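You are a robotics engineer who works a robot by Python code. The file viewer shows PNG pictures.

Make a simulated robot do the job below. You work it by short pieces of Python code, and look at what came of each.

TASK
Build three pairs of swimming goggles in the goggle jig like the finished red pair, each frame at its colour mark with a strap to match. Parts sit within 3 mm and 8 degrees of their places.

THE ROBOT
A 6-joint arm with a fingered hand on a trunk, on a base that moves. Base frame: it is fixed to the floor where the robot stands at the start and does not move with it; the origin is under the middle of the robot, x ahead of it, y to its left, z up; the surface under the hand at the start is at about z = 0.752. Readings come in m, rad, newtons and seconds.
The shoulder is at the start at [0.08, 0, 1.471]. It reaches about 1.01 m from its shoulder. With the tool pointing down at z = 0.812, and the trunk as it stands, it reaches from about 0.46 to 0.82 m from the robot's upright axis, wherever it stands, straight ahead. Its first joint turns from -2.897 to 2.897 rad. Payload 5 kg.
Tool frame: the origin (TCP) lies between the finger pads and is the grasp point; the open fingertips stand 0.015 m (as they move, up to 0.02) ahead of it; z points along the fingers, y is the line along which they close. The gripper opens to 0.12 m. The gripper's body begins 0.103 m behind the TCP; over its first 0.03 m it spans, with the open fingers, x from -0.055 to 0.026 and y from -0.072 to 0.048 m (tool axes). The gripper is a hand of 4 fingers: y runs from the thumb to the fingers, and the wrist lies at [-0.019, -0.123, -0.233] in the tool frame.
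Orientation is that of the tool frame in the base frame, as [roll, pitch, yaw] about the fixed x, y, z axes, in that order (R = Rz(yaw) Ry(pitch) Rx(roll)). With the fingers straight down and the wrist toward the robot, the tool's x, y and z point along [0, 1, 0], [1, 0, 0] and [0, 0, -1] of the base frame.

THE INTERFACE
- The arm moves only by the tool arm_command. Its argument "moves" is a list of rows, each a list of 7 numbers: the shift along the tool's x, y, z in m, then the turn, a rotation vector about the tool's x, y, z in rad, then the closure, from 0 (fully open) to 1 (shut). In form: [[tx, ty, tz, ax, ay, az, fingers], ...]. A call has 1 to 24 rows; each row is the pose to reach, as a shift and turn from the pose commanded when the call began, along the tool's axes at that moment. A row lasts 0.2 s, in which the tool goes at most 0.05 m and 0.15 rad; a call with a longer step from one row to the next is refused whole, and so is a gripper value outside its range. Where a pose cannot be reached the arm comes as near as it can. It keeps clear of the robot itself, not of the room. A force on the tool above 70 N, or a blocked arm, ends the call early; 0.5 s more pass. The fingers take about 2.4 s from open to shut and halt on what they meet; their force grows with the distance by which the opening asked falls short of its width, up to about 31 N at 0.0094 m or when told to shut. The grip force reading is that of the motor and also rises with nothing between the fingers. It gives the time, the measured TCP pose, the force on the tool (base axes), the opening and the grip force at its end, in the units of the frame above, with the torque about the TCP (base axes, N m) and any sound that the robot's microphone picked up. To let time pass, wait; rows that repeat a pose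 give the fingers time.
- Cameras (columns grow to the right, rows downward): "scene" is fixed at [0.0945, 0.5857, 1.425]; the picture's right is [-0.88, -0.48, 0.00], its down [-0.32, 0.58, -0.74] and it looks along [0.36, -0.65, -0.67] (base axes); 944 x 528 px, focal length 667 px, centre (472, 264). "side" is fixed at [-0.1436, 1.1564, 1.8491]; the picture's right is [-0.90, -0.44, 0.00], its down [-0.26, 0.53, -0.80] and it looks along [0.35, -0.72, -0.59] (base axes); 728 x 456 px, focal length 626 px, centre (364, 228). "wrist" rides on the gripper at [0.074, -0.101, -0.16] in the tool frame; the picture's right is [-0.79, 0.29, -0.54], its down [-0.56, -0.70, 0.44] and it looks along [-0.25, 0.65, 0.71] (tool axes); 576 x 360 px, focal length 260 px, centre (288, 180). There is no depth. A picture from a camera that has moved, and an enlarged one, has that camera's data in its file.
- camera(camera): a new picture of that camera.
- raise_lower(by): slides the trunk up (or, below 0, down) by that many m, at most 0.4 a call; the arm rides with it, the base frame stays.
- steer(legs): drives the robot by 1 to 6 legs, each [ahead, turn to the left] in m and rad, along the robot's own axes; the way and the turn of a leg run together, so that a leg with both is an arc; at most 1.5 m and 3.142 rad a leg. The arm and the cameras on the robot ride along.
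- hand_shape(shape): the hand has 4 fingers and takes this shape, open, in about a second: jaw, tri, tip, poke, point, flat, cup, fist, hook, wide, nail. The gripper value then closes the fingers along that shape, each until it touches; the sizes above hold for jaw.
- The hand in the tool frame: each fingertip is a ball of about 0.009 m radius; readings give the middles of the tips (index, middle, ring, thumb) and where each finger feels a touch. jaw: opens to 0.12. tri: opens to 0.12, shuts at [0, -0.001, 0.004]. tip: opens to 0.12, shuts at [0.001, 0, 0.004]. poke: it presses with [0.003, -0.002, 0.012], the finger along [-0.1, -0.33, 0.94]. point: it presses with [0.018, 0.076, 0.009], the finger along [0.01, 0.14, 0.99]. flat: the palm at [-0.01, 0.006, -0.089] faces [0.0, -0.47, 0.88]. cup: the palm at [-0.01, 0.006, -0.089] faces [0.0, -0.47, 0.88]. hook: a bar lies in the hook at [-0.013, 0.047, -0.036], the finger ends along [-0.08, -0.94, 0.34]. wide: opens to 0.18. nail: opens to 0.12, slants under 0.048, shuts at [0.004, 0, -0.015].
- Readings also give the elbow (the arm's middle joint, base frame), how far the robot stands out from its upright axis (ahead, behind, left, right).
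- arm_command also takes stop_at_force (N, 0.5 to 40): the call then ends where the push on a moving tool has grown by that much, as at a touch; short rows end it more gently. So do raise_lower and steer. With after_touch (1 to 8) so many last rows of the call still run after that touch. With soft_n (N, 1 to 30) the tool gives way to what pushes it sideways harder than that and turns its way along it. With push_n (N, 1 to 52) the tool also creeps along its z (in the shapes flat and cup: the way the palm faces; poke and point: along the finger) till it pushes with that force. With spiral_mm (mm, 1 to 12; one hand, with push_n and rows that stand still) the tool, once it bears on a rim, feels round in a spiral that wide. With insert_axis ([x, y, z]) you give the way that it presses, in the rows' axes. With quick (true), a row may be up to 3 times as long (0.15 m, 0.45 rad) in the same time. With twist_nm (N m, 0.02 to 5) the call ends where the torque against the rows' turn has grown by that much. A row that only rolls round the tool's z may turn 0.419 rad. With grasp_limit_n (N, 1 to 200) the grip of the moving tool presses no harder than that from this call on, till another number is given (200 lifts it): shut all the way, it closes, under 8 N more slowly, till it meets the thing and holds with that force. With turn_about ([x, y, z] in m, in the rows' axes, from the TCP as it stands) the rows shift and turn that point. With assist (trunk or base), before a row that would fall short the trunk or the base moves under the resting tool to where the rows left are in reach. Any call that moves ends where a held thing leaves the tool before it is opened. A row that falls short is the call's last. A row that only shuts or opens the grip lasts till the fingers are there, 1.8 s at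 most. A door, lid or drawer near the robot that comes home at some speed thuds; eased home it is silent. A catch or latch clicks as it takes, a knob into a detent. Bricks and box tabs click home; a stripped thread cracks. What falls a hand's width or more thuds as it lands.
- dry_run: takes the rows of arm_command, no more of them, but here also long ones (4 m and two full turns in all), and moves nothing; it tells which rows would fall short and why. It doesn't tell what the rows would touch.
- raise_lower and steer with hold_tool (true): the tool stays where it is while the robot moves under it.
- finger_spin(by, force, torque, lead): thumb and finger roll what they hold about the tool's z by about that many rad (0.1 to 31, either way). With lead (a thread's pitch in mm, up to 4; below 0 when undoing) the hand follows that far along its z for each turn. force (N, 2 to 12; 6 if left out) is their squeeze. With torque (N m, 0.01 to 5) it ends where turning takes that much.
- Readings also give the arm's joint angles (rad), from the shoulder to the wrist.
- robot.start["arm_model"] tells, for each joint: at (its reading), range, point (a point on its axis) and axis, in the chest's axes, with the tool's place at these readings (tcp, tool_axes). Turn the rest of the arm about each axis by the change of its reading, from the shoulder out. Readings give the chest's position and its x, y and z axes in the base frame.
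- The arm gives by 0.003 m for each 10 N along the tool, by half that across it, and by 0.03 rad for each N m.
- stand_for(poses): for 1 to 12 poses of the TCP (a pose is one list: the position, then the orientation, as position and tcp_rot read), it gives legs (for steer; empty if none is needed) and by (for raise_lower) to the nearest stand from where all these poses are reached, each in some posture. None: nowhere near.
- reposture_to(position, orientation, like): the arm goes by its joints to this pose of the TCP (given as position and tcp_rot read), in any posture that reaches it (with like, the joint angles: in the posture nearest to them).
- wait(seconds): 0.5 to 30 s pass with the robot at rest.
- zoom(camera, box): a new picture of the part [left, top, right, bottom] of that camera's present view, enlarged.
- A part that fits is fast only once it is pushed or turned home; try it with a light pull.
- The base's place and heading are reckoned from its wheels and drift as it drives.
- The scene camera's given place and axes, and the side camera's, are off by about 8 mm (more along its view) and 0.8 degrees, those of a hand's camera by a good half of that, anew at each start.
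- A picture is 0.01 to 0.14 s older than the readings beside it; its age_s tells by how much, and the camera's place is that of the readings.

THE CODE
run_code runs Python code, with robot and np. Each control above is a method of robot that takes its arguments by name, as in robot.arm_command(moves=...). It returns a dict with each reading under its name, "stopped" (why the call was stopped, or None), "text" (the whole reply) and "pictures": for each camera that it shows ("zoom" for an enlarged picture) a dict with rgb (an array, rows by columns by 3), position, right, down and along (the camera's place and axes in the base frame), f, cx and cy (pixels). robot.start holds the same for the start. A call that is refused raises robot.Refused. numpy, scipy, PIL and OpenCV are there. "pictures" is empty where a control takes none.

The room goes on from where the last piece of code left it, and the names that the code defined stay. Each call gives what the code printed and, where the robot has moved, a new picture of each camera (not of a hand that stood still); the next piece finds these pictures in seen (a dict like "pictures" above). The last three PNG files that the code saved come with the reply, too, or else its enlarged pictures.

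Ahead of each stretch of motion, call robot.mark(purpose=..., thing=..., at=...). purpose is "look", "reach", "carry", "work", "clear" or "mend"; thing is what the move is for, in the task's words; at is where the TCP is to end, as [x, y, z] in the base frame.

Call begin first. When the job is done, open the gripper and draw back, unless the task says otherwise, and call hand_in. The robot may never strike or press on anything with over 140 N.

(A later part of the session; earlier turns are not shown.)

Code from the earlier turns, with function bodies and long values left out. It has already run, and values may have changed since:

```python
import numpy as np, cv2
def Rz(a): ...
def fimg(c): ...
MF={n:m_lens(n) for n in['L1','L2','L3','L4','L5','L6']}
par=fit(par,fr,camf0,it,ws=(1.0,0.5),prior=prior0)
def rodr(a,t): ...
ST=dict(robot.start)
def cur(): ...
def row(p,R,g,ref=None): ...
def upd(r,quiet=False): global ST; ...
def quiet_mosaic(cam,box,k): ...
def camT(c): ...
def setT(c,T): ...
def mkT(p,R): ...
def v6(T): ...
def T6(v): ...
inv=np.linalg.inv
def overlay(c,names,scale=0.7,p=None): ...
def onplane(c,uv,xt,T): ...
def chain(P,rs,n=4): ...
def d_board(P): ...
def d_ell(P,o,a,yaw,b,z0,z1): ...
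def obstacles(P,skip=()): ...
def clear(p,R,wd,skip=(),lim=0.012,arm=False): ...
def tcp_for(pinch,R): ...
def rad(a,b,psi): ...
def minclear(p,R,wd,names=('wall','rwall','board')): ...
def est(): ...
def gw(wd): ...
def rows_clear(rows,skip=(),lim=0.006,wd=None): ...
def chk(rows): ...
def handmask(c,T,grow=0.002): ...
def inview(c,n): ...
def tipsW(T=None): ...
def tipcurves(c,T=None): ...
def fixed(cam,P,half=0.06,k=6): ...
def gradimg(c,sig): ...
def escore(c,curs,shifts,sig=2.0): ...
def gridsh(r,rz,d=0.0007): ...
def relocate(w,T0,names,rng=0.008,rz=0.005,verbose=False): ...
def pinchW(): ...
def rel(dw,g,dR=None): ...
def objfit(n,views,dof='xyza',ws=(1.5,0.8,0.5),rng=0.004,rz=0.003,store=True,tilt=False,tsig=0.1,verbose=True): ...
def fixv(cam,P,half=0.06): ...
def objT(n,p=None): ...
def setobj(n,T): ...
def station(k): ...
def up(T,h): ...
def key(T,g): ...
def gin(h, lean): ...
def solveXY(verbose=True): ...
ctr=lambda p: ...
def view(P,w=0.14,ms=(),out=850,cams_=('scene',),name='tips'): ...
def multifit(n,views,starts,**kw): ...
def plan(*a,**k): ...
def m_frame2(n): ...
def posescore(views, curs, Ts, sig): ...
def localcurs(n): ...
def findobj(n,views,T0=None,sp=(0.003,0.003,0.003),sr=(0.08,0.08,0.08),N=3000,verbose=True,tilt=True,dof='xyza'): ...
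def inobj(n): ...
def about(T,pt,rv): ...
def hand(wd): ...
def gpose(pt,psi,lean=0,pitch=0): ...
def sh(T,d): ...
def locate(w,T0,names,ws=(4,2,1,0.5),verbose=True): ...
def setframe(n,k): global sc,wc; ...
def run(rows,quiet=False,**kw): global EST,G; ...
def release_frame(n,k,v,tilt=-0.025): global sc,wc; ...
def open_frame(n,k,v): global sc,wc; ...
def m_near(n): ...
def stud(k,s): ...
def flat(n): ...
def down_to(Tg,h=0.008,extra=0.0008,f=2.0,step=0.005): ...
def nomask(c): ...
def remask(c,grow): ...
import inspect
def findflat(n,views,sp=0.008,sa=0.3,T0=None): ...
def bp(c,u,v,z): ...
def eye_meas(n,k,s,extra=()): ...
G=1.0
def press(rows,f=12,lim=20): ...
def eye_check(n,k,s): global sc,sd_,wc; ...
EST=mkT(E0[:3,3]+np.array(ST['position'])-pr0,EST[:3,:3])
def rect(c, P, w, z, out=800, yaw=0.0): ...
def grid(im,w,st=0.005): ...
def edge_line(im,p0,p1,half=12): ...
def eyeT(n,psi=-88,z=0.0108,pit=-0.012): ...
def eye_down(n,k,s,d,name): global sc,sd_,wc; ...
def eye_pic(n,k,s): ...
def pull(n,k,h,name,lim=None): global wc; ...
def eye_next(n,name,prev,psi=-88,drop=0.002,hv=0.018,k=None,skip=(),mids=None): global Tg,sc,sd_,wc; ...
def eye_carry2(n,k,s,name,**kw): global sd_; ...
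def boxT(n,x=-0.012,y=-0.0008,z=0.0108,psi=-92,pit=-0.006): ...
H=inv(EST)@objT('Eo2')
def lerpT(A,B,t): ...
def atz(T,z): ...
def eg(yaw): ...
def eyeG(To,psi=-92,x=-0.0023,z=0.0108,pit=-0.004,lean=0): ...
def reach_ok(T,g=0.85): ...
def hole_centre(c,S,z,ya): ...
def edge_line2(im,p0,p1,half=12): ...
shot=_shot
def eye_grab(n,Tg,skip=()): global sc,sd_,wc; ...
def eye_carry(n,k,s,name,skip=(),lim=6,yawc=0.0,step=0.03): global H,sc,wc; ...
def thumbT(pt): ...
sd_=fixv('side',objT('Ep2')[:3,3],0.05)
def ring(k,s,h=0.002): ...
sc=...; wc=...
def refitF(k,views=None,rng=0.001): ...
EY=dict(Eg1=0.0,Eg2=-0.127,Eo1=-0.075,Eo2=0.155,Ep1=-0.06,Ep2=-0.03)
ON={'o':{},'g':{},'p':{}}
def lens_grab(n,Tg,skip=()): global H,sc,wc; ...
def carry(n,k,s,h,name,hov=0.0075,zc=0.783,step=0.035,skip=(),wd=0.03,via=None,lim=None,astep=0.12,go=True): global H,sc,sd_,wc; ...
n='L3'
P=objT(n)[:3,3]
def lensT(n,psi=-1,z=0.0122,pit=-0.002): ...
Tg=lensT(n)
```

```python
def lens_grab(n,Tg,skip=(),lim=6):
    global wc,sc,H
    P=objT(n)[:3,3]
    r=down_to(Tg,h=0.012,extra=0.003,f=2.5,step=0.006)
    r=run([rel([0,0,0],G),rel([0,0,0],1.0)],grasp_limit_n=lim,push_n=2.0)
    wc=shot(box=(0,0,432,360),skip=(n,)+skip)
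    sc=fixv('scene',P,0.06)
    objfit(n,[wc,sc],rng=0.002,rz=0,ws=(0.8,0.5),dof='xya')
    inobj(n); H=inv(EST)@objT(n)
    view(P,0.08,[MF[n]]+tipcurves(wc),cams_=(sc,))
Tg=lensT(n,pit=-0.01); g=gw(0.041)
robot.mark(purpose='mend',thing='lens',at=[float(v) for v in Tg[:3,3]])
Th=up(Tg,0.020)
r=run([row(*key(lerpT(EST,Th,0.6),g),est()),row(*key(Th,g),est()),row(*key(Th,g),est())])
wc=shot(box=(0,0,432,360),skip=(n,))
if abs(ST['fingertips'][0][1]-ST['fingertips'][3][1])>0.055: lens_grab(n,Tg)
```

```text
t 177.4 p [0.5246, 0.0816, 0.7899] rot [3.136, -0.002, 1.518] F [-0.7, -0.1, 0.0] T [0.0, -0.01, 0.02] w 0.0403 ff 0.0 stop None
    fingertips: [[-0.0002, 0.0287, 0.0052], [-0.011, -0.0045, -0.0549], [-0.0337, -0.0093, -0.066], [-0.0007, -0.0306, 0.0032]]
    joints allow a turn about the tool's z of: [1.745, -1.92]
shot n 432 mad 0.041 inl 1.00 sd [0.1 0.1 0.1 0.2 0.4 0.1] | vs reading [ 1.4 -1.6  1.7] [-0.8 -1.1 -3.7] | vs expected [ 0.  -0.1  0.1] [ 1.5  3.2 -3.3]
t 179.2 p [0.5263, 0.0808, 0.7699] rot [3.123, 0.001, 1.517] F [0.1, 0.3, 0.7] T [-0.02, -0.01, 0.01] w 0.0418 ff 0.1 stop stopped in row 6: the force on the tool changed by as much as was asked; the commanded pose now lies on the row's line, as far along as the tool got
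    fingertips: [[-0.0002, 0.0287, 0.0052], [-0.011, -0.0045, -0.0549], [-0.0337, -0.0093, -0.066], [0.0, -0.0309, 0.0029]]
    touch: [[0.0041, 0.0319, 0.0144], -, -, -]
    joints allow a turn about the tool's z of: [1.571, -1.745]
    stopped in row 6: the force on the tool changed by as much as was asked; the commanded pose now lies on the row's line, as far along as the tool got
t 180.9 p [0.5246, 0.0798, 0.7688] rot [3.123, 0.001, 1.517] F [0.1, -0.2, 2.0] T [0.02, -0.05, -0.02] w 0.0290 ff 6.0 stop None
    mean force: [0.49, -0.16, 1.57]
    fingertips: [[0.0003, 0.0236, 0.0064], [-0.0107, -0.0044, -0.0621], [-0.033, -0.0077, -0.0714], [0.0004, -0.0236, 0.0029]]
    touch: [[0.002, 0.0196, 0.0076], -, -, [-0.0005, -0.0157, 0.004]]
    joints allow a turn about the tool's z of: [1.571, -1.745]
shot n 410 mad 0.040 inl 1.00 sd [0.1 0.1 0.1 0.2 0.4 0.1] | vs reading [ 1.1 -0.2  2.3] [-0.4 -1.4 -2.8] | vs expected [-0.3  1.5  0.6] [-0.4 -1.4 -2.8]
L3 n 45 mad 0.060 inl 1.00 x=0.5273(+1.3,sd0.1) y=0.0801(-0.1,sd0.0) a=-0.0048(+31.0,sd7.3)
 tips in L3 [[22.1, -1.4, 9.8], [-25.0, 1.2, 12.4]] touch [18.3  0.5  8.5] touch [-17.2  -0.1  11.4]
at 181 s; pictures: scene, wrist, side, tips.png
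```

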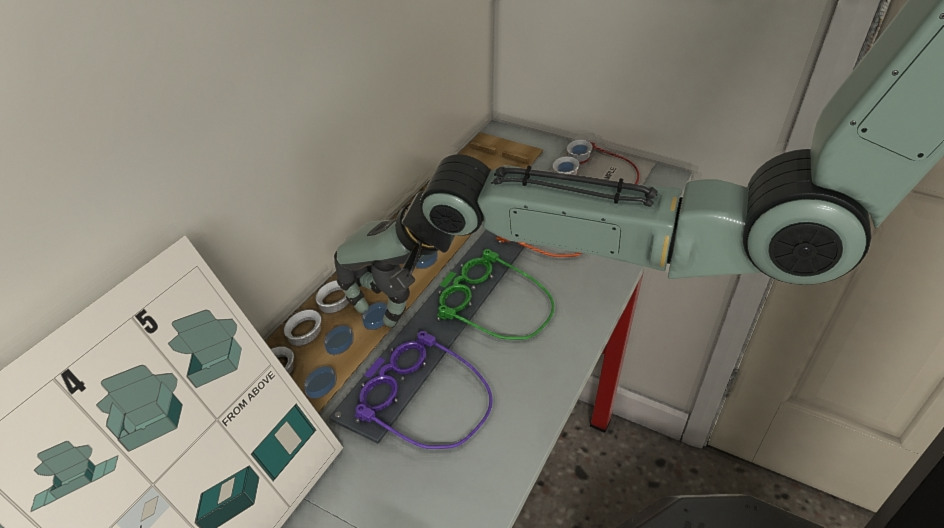

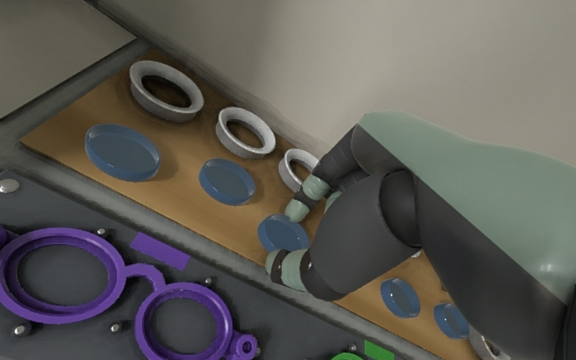

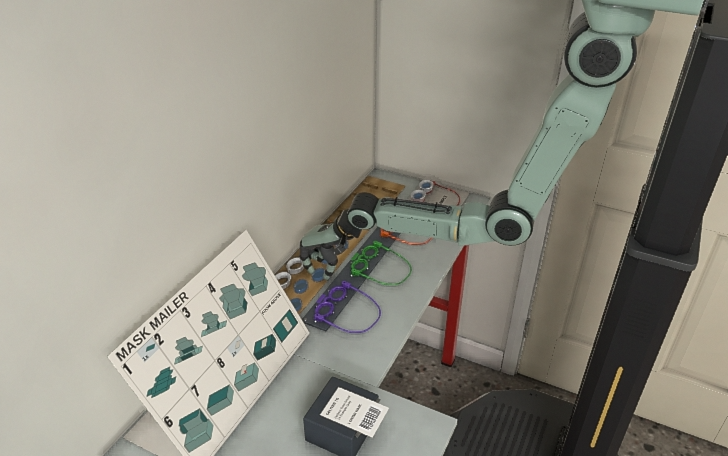

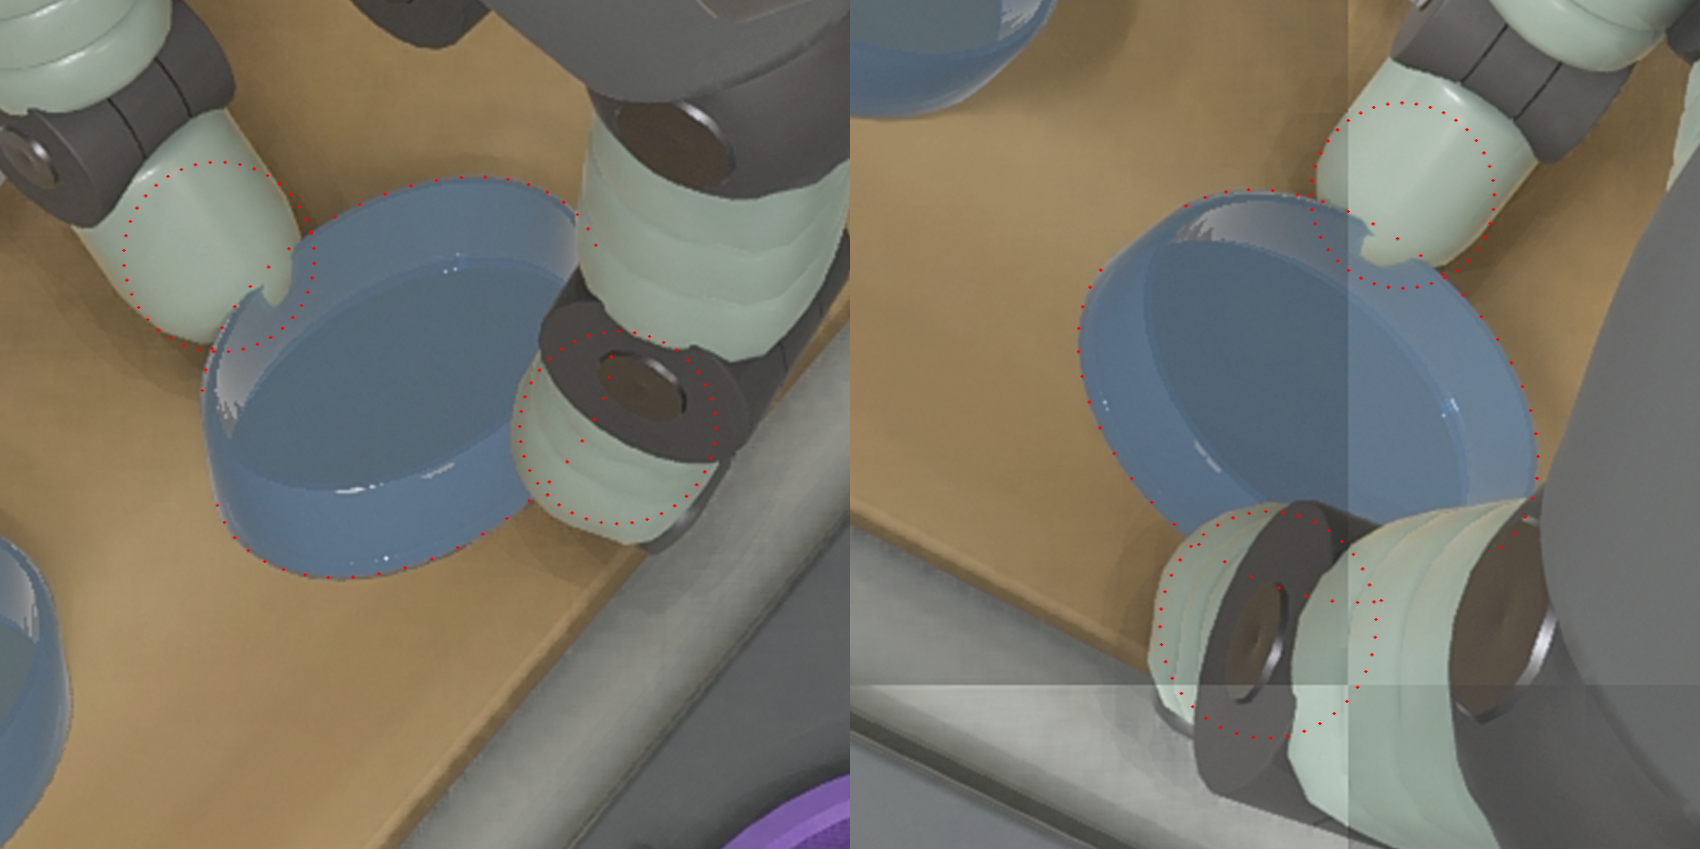

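```python
r=carry('L3','p',-1,0.0015,'lens')
```

```text
5 True
t 182.3 p [0.4445, 0.1228, 0.7821] rot [3.127, 0.001, 1.515] F [0.5, 0.7, 0.0] T [-0.04, -0.02, 0.03] w 0.0296 ff 5.7 stop None
    fingertips: [[0.0003, 0.0236, 0.0064], [-0.0112, -0.0027, -0.0691], [-0.0322, -0.0052, -0.0778], [0.0004, -0.0236, 0.0029]]
    touch: [[0.0009, 0.0166, 0.0053], -, -, [-0.0005, -0.0159, 0.0045]]
    joints allow a turn about the tool's z of: [2.618, -2.967]
shot n 404 mad 0.051 inl 0.99 sd [0.  0.1 0.1 0.3 0.3 0.2] | vs reading [0.3 0.5 1.7] [-2.3 -3.  -2. ] | vs expected [-0.2  0.  -0.8] [-1.7  2.4  9. ]
pred [-0.2 -0.   6.7]
L3 n 38 mad 0.070 inl 0.92 pos [0.4468 0.1222 0.767 ] yaw -0.065 tilt -0.246 -0.136 | moved [ 0.5 -1.5 -1. ] sd [ 0.2  0.1  0.2 13.1 10.3 31. ]
rel [ 0.268 -1.46   5.692 -0.24  -0.146 -0.05 ]
 tips in L3 [[23.1, -0.8, 7.5], [-23.3, -2.5, 17.0]] touch [16.3 -0.6  9.6] touch [-15.8  -2.8  14.3]
at 182 s; pictures: scene, wrist, side, tips.png
```

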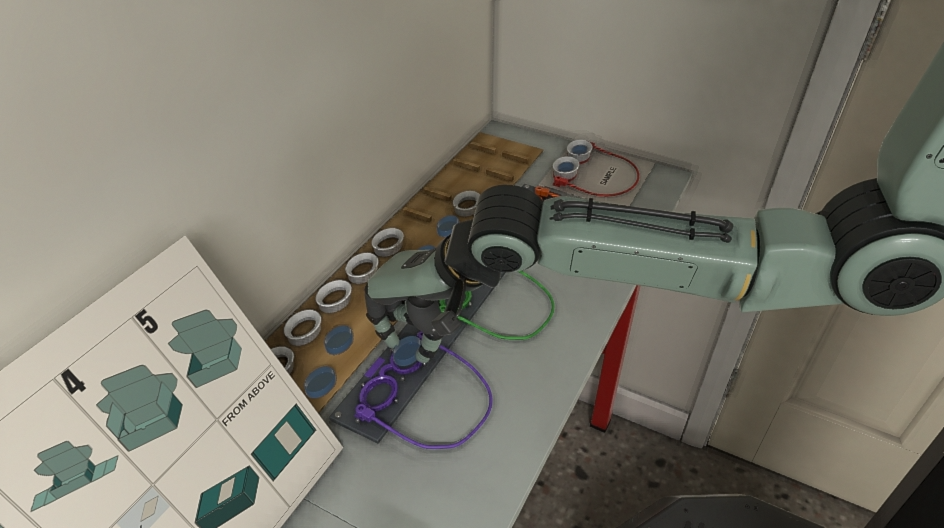

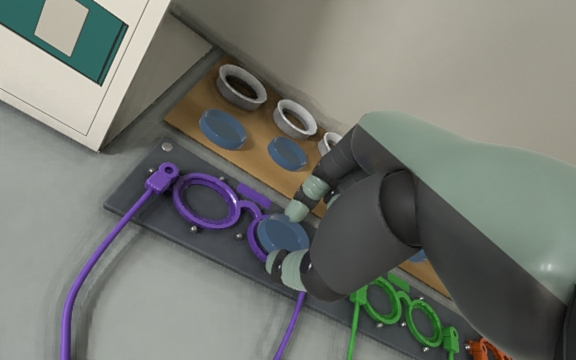

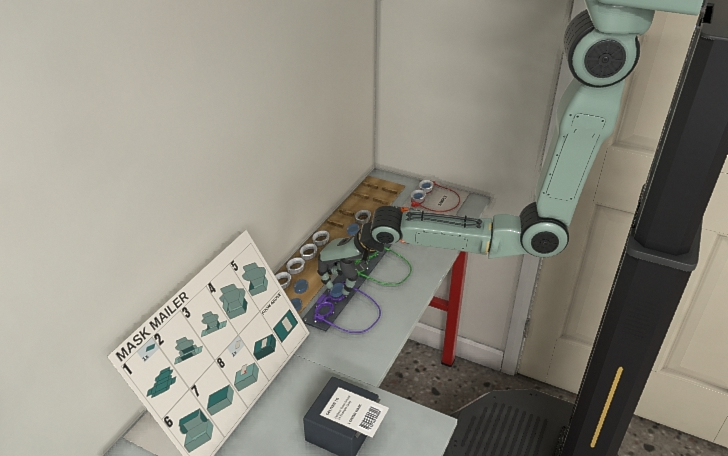

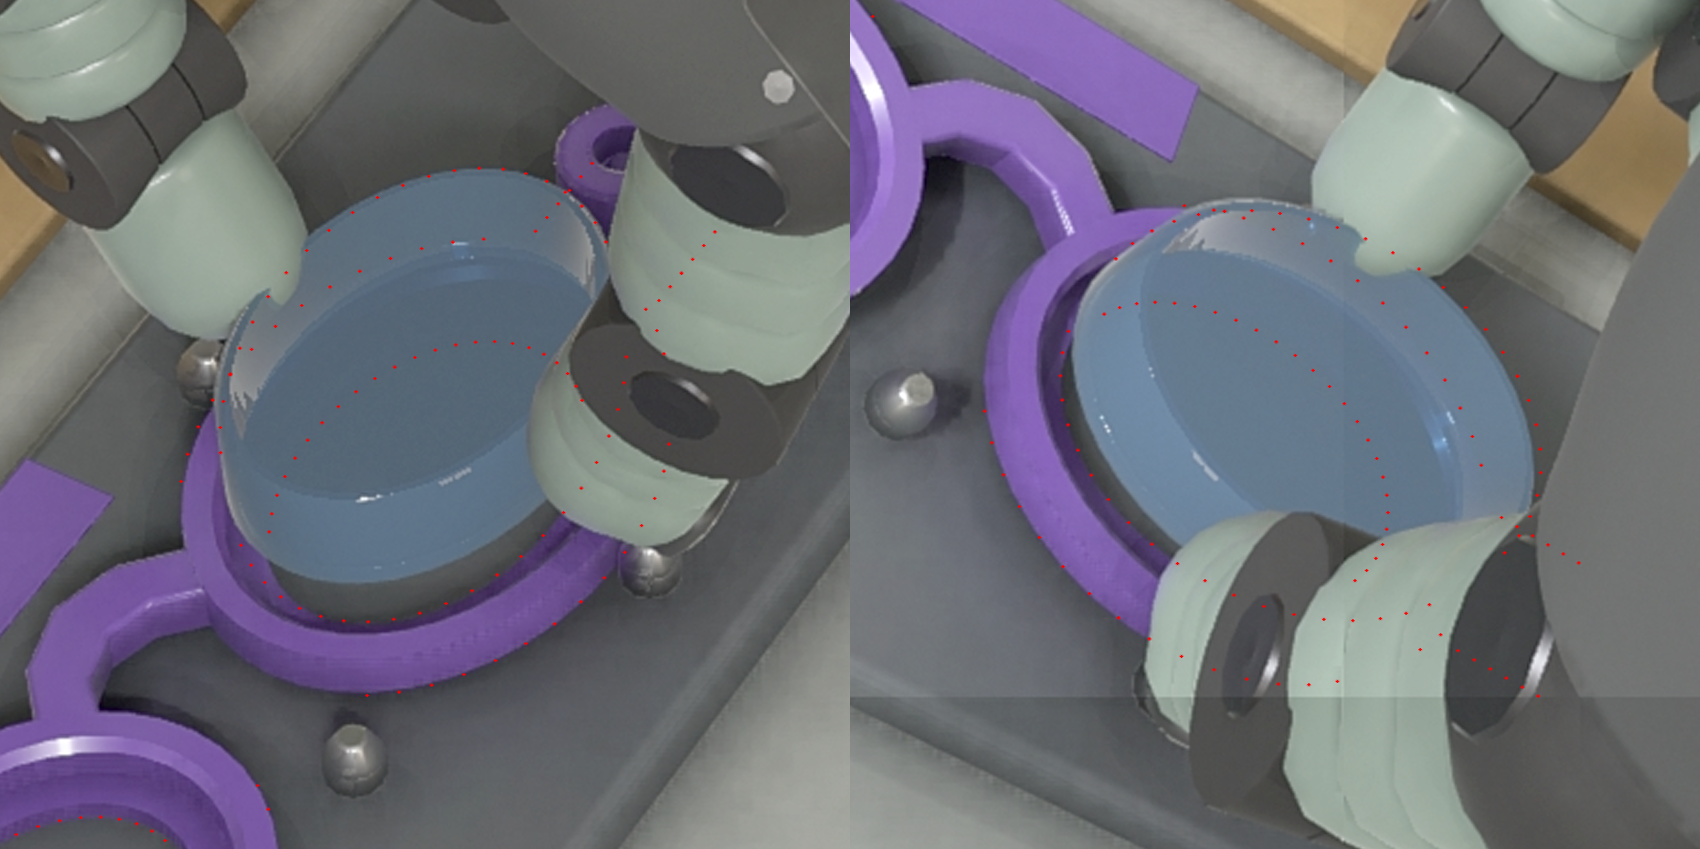

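```python
cs=MF['L3'](par)
print(type(cs), len(cs))
for c_ in cs:
    if isinstance(c_,dict): print({k:(np.shape(v) if hasattr(v,'shape') and np.size(v)>4 else v) for k,v in c_.items()})
    else: print([np.shape(v) if hasattr(v,'shape') and np.size(v)>4 else v for v in c_])
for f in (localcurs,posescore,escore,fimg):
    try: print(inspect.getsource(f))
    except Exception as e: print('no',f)
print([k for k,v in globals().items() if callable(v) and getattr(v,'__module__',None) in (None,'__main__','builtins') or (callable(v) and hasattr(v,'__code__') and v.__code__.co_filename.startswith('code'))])
```

```text
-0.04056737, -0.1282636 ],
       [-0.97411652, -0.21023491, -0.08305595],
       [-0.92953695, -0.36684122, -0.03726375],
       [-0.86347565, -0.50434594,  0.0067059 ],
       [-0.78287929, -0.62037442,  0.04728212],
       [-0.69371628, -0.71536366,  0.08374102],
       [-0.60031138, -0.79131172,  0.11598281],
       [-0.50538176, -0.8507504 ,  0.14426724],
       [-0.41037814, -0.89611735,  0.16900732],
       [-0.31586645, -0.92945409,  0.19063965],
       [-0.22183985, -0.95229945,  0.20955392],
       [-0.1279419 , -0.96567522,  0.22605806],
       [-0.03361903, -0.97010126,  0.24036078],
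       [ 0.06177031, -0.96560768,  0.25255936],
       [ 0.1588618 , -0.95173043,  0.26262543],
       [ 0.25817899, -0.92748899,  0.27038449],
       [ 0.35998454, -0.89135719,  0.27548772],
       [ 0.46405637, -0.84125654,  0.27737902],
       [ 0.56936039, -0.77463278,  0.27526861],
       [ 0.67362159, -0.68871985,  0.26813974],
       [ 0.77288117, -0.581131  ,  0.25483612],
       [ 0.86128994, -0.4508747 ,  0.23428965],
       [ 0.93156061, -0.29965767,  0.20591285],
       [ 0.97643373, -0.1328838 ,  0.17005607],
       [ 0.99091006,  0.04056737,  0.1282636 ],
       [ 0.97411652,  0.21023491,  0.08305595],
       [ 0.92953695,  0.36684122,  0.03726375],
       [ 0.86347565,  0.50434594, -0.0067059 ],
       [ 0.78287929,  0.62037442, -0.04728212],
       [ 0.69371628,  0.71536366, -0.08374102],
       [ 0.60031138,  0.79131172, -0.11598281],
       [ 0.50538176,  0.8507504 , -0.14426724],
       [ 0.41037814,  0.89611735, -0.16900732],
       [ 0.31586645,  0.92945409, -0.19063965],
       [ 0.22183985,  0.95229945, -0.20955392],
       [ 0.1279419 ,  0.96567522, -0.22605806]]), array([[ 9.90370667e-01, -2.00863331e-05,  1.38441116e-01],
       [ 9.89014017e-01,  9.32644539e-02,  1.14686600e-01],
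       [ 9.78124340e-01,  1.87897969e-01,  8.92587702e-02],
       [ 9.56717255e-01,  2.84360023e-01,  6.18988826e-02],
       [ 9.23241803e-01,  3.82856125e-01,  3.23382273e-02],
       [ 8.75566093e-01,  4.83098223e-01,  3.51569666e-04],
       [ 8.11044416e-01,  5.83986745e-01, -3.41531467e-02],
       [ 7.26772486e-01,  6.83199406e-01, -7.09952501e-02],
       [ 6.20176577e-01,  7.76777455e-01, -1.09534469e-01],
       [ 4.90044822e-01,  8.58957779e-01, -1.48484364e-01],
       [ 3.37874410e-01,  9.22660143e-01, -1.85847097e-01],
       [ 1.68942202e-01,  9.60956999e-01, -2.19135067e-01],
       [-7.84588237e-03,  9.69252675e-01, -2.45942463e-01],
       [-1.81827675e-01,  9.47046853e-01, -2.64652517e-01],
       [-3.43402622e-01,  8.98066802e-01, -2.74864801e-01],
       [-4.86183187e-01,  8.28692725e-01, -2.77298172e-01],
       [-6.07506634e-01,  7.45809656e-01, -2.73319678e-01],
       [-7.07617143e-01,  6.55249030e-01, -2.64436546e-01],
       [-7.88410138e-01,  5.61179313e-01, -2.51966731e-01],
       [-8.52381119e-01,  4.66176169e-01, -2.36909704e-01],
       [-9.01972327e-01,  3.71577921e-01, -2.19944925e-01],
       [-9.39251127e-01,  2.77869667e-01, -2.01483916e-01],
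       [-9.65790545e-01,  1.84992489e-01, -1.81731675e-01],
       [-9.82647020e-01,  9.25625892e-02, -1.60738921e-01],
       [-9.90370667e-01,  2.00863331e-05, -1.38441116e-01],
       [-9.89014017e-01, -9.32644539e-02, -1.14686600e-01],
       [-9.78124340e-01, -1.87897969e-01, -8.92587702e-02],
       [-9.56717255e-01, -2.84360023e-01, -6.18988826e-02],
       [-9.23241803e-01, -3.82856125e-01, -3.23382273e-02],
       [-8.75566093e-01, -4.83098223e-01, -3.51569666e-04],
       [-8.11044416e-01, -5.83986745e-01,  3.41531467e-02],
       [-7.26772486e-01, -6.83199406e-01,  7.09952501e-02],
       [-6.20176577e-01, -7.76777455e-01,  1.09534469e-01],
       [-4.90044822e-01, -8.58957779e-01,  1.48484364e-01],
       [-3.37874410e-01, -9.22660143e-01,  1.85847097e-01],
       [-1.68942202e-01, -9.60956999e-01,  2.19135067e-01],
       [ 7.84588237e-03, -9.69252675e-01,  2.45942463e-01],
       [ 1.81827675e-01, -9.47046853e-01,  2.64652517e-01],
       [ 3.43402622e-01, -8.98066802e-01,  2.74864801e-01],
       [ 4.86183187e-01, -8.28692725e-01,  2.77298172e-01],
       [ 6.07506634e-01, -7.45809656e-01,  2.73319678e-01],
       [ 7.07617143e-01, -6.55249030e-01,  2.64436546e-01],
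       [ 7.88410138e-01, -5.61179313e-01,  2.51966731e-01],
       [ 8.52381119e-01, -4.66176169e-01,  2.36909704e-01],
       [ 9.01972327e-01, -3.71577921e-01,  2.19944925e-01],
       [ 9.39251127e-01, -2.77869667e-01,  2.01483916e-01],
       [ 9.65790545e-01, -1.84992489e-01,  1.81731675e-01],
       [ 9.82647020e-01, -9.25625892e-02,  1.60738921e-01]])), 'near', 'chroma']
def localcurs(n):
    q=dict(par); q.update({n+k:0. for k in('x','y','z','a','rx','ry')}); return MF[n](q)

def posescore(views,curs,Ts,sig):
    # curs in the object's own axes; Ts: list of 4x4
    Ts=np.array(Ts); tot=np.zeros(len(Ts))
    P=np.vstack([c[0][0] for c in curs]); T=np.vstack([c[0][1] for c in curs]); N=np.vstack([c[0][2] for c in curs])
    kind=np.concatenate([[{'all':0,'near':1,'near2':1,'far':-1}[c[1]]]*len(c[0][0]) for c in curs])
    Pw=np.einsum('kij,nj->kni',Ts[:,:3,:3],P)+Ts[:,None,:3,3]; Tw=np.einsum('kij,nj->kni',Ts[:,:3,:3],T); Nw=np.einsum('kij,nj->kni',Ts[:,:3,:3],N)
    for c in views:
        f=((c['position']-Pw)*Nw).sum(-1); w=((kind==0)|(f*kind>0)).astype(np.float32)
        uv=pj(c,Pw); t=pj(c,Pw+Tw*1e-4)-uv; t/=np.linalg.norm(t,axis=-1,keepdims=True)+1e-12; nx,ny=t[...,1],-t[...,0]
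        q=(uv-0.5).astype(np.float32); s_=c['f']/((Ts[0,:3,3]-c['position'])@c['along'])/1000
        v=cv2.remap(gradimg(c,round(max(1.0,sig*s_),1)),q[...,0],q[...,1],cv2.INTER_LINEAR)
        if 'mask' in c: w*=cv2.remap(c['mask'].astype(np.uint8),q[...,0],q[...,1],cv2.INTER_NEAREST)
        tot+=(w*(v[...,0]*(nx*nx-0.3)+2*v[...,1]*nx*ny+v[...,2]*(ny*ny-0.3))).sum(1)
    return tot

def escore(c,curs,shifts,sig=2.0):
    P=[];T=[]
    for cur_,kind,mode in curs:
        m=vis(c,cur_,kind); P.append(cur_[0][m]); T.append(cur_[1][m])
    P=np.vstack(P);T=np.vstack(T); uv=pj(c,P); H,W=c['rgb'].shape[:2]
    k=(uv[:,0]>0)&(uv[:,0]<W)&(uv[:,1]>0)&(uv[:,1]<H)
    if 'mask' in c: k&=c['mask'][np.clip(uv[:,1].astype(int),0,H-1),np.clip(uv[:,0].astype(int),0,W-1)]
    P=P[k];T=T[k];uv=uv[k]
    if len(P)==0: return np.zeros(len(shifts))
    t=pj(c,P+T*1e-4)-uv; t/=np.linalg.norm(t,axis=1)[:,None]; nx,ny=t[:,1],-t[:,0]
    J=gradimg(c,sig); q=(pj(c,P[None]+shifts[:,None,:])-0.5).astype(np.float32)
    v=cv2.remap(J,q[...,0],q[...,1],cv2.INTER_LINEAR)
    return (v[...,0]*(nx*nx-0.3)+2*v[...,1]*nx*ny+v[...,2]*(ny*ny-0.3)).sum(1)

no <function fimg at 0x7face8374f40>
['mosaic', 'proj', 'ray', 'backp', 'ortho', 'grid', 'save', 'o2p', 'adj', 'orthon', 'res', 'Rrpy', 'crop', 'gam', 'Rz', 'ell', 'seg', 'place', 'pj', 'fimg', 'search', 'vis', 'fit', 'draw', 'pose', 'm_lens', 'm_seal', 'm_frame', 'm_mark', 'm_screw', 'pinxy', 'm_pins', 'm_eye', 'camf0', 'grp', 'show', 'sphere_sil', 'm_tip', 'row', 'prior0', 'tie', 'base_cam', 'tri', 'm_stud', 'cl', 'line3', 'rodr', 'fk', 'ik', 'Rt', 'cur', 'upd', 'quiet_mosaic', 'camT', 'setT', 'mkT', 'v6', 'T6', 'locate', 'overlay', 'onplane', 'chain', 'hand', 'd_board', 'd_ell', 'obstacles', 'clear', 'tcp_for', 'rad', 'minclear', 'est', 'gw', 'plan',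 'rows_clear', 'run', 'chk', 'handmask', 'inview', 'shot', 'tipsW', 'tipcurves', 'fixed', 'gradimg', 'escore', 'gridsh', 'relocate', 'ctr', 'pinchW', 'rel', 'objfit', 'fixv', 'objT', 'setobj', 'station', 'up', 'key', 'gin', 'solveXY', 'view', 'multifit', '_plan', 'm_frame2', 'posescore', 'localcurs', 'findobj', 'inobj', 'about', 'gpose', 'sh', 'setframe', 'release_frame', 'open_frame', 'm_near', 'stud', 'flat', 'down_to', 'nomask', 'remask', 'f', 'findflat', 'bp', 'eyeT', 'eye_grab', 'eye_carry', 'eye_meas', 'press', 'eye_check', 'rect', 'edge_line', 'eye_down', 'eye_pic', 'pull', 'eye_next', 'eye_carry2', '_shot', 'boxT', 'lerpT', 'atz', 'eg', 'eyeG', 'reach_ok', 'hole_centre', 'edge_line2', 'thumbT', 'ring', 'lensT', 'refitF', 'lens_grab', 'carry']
at 182 s; pictures: none, as the robot has not moved
```

```python
import inspect
setobj('L3',EST@H)
print(np.round(EST,4),np.round(H,4),G)
print(list(ST.keys()))
```

```text
[[ 0.0578  0.9982  0.0175  0.4448]
 [ 0.9983 -0.0577 -0.0042  0.1233]
 [-0.0031  0.0177 -0.9998  0.7838]
 [ 0.      0.      0.      1.    ]] [[ 5.180e-02  9.987e-01 -1.300e-03  5.000e-04]
 [ 9.985e-01 -5.180e-02  2.000e-02  1.200e-03]
 [ 1.990e-02 -2.400e-03 -9.998e-01  1.580e-02]
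 [ 0.000e+00  0.000e+00  0.000e+00  1.000e+00]] 1.0
['stopped', 'text', 't', 'position', 'tcp_rot', 'contact_force', 'torque', 'gripper_width', 'finger_force', 'shape', 'fingertips', 'touch', 'joint angles', 'elbow', "joints allow a turn about the tool's z of", 'trunk travel left (down, up)', 'robot x, y, heading', 'stands out', 'chest position', 'chest axes']
at 182 s; pictures: none, as the robot has not moved
```

```python
from PIL import Image
r=robot.camera(camera='scene'); Image.fromarray(np.array(r['pictures']['scene']['rgb']).astype(np.uint8)).save('a_scene.png')
r=robot.camera(camera='wrist'); Image.fromarray(np.array(r['pictures']['wrist']['rgb']).astype(np.uint8)).resize((1152,720)).save('a_wrist.png')
P=objT('L3')[:3,3]; sc=fixv('scene',P,0.06)
view(P,0.08,[MF['L3'],MF['Fp']],cams_=(sc,))
```

```text
at 182 s; pictures: a_scene.png, a_wrist.png, tips.png
```

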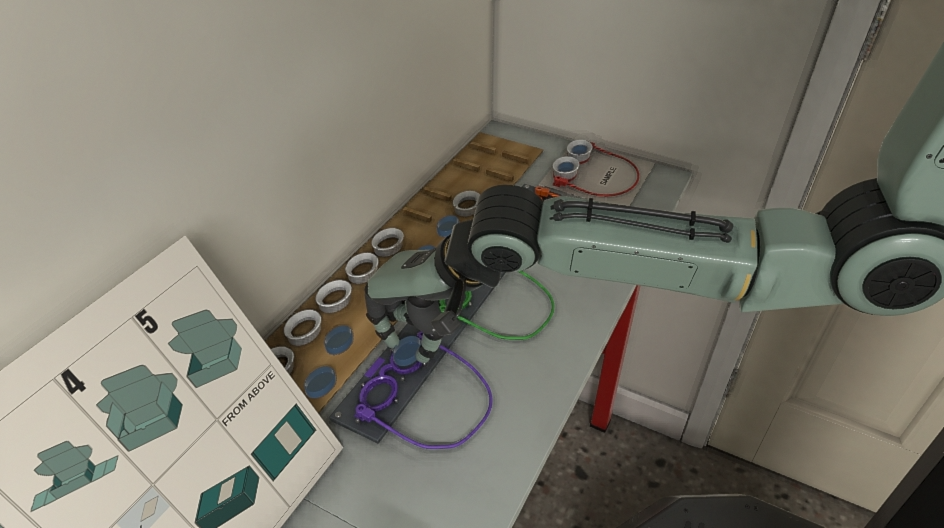

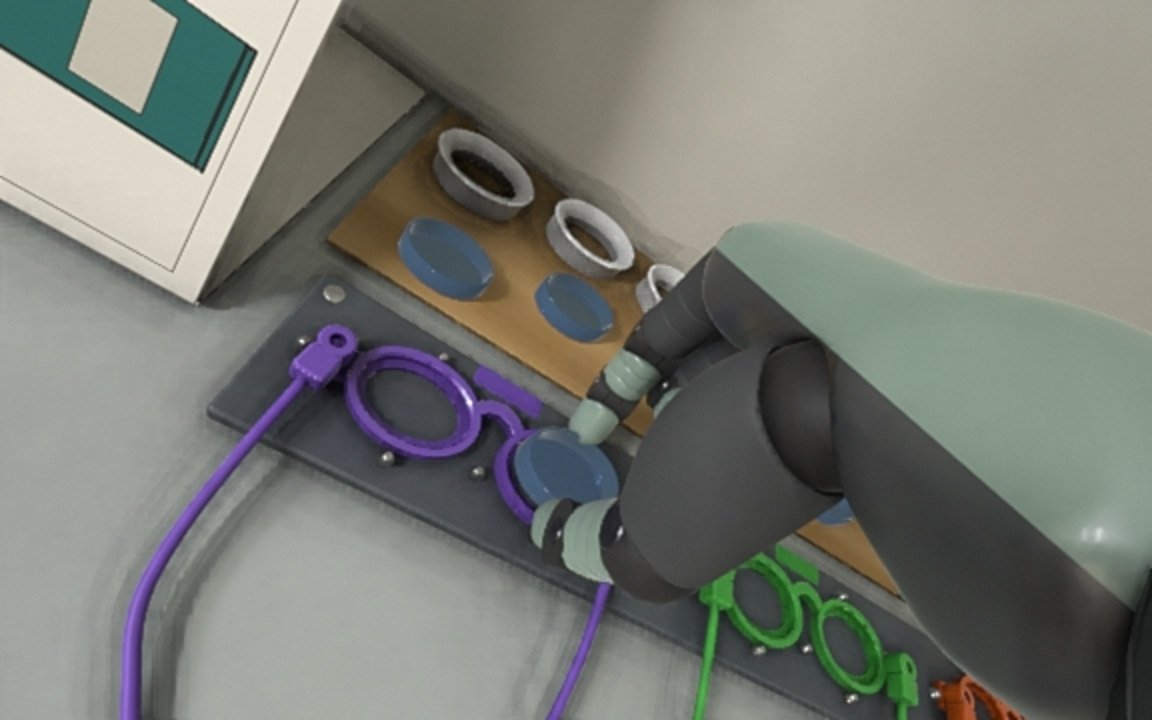

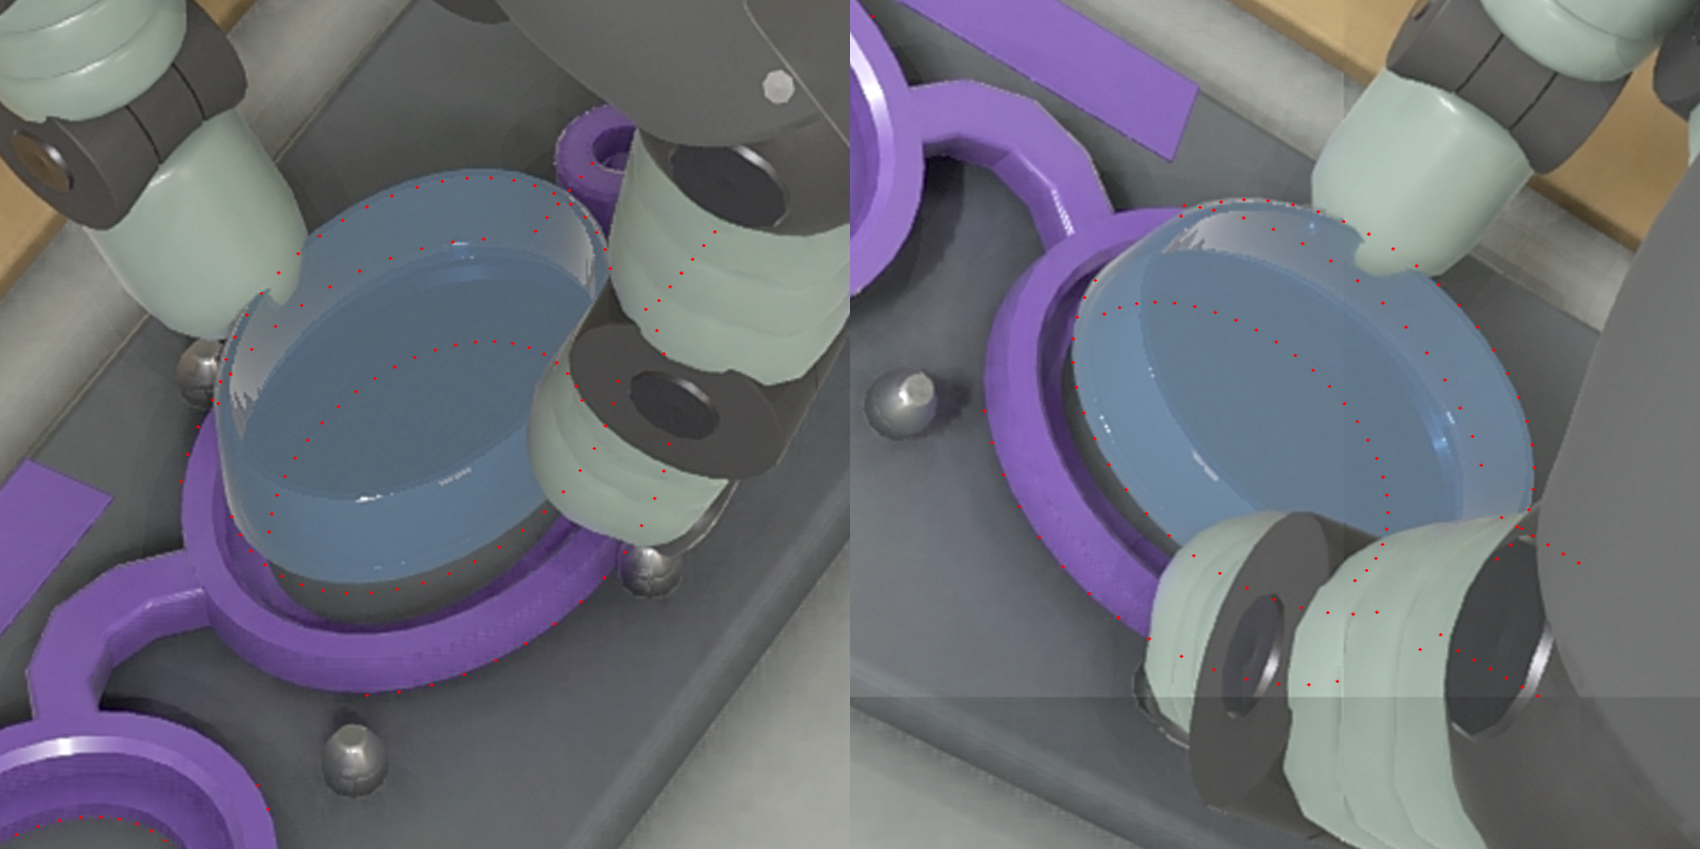

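```python
Tt=ring('p',-1,0.0015)@inv(H)
robot.mark(purpose='carry',thing='lens',at=[float(v) for v in Tt[:3,3]])
rows=plan([key(up(Tt,0.003),1.0),key(up(Tt,-0.001),1.0)],step=0.004,rnd=0.001)
print(np.round(rows,4))
r=run(rows,stop_at_force=3)
wc=shot(box=(0,0,432,360),skip=('L3',))
setobj('L3',EST@H); P=objT('L3')[:3,3]
print('pred',np.round((P-ring('p',-1,0.0015)[:3,3])*1000,1)); inobj('L3'); inobj('Fp')
sc=fixv('scene',P,0.06)
view(P,0.08,[MF['L3'],MF['Fp']],cams_=(sc,))
```

```text
[[ 0.0e+00  0.0e+00  1.6e-03 -1.0e-03  7.0e-04  3.9e-03  1.0e+00]
 [ 0.0e+00  1.0e-04  4.8e-03 -2.2e-03  1.6e-03  8.9e-03  1.0e+00]
 [ 0.0e+00  0.0e+00  6.9e-03 -2.3e-03  1.7e-03  9.1e-03  1.0e+00]
 [ 0.0e+00  0.0e+00  7.7e-03 -2.3e-03  1.7e-03  9.1e-03  1.0e+00]]
t 183.5 p [0.4449, 0.1237, 0.7789] rot [3.124, 0.001, 1.507] F [-0.2, 0.8, 1.1] T [0.02, -0.02, -0.02] w 0.0297 ff 5.3 stop stopped in row 4: the force on the tool changed by as much as was asked; the commanded pose now lies on the row's line, as far along as the tool got
    fingertips: [[0.0003, 0.0236, 0.0064], [-0.0112, -0.0027, -0.0691], [-0.0322, -0.0052, -0.0778], [0.0004, -0.0236, 0.0029]]
    touch: [[0.0014, 0.0188, 0.0061], -, -, [0.0002, -0.0157, 0.0036]]
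    joints allow a turn about the tool's z of: [2.443, -2.793]
    stopped in row 4: the force on the tool changed by as much as was asked; the commanded pose now lies on the row's line, as far along as the tool got
shot n 407 mad 0.053 inl 0.98 sd [0.  0.1 0.1 0.3 0.3 0.2] | vs reading [ 0.1 -0.4  1.4] [-1.2 -0.1 -1.9] | vs expected [-0.2 -0.9 -0.3] [-1.2 -0.1 -1.9]
pred [0.  0.  3.2]
 tips in L3 [[22.1, -1.4, 9.8], [-25.0, 1.2, 12.4]] touch [17.4 -0.  10. ] touch [-17.2   0.6  11.8]
 tips in Fp [[22.2, -34.3, 14.5], [-25.0, -31.8, 17.1]] touch [ 17.5 -33.   14.7] touch [-17.1 -32.4  16.6]
at 184 s; pictures: scene, wrist, side, tips.png
```

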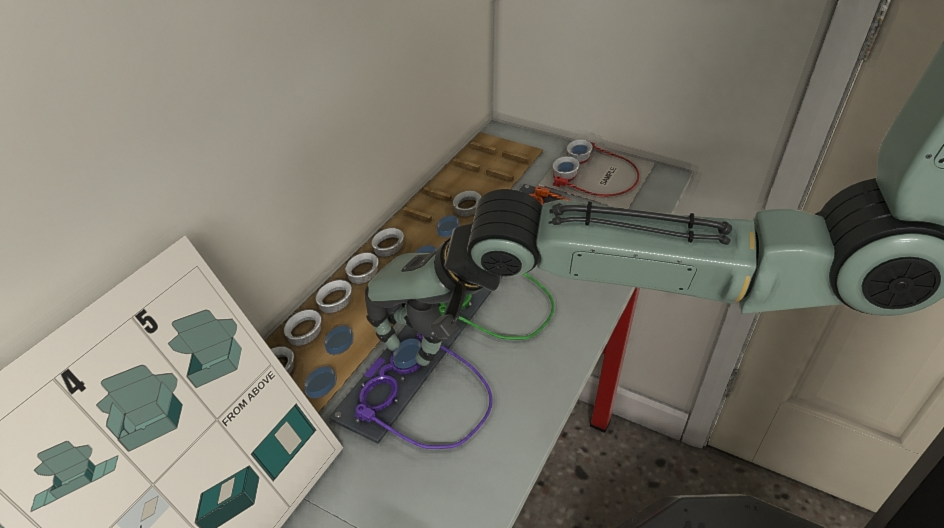

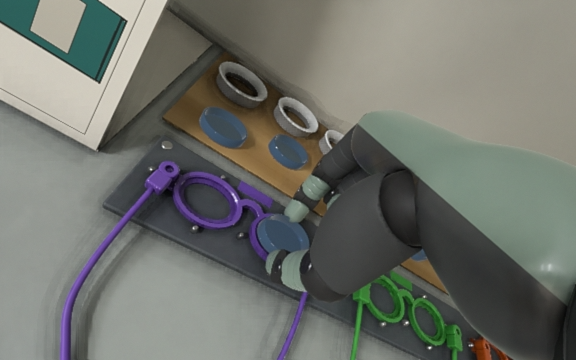

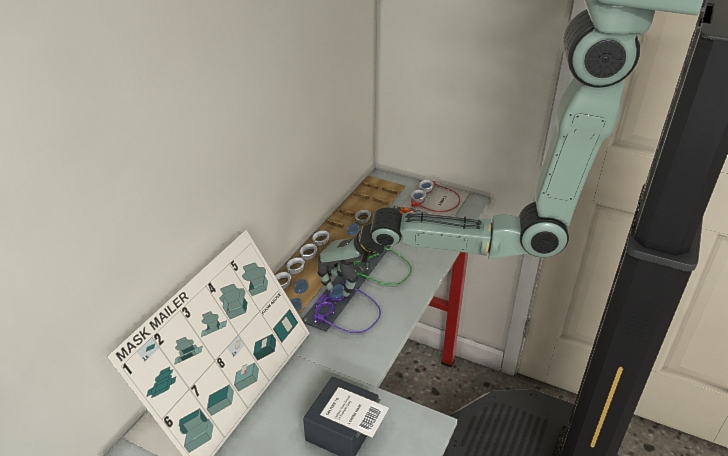

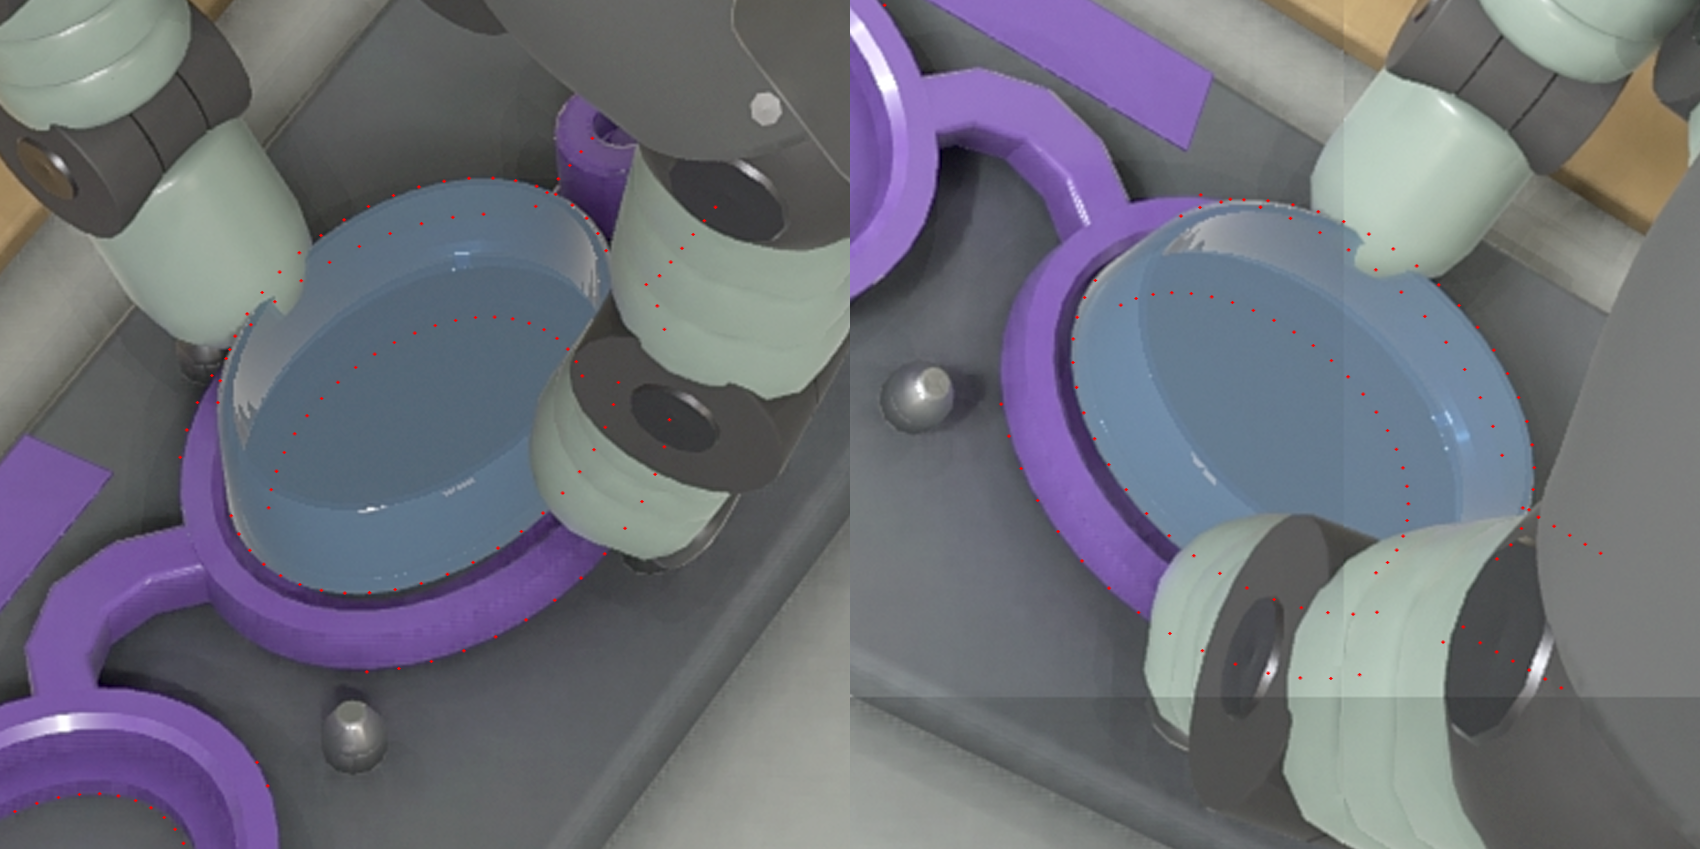

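```python
robot.mark(purpose='work',thing='lens',at=[float(v) for v in EST[:3,3]+[0,0,0.007]])
g=gw(0.038)
r=run([rel([0,0,0.0006],1.0),rel([0,0,0.0006],g)])
ft=np.array(ST['fingertips']); print(ft[0,1]-ft[3,1])
if ft[0,1]-ft[3,1]>0.052:
    r=run([rel([0,0,0.0065],g)])
wc=shot(box=(0,0,432,360),skip=('L3',))
setobj('L3',ring('p',-1,0.002)); P=objT('L3')[:3,3]
sc=fixv('scene',P,0.06)
p=objfit('L3',[wc,sc],rng=0.001,rz=0.003,ws=(0.7,0.45),tilt=True,tsig=0.05)
print('rel',np.round(v6(inv(ring('p',-1,0))@objT('L3'))*[1000,1000,1000,1,1,1],3)); inobj('L3'); inobj('Fp')
view(P,0.08,[MF['L3']],cams_=(sc,))
```

```text
t 185.3 p [0.4449, 0.1235, 0.7794] rot [3.127, 0.001, 1.499] F [0.6, 1.3, 0.0] T [-0.01, 0.05, 0.02] w 0.0381 ff 0.0 stop None
    fingertips: [[0.0019, 0.0289, 0.005], [-0.0111, -0.0053, -0.0571], [-0.0333, -0.0074, -0.0665], [-0.0002, -0.0293, 0.0027]]
    joints allow a turn about the tool's z of: [2.443, -2.793]
0.0582
t 185.9 p [0.4438, 0.1248, 0.7852] rot [3.126, 0.001, 1.499] F [0.7, 0.1, -0.5] T [-0.01, 0.01, 0.03] w 0.0375 ff 0.0 stop None
    fingertips: [[0.0001, 0.0275, 0.0047], [-0.0112, -0.005, -0.0556], [-0.0331, -0.0094, -0.0661], [-0.0002, -0.0293, 0.0027]]
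    joints allow a turn about the tool's z of: [2.618, -2.967]
shot n 428 mad 0.053 inl 0.99 sd [0.  0.1 0.1 0.3 0.3 0.2] | vs reading [ 1.3 -1.4  1.8] [-1.6 -2.6 -2.5] | vs expected [ 0.1  0.  -0.3] [-0.2 -0.5 -8.6]
L3 n 57 mad 0.041 inl 1.00 x=0.4457(-0.8,sd0.2) y=0.1240(+0.3,sd0.2) z=0.7624(+0.6,sd0.3) a=-0.0249(-9.9,sd15.4) rx=0.0008(+0.8,sd6.7) ry=0.0230(+23.0,sd10.6)
rel [-0.848  0.297  2.565  0.     0.023 -0.01 ]
 tips in L3 [[26.5, -1.9, 21.1], [-30.3, 0.6, 20.7]]
 tips in Fp [[26.1, -34.9, 23.0], [-30.6, -31.8, 24.0]]
at 186 s; pictures: scene, wrist, side, tips.png
```

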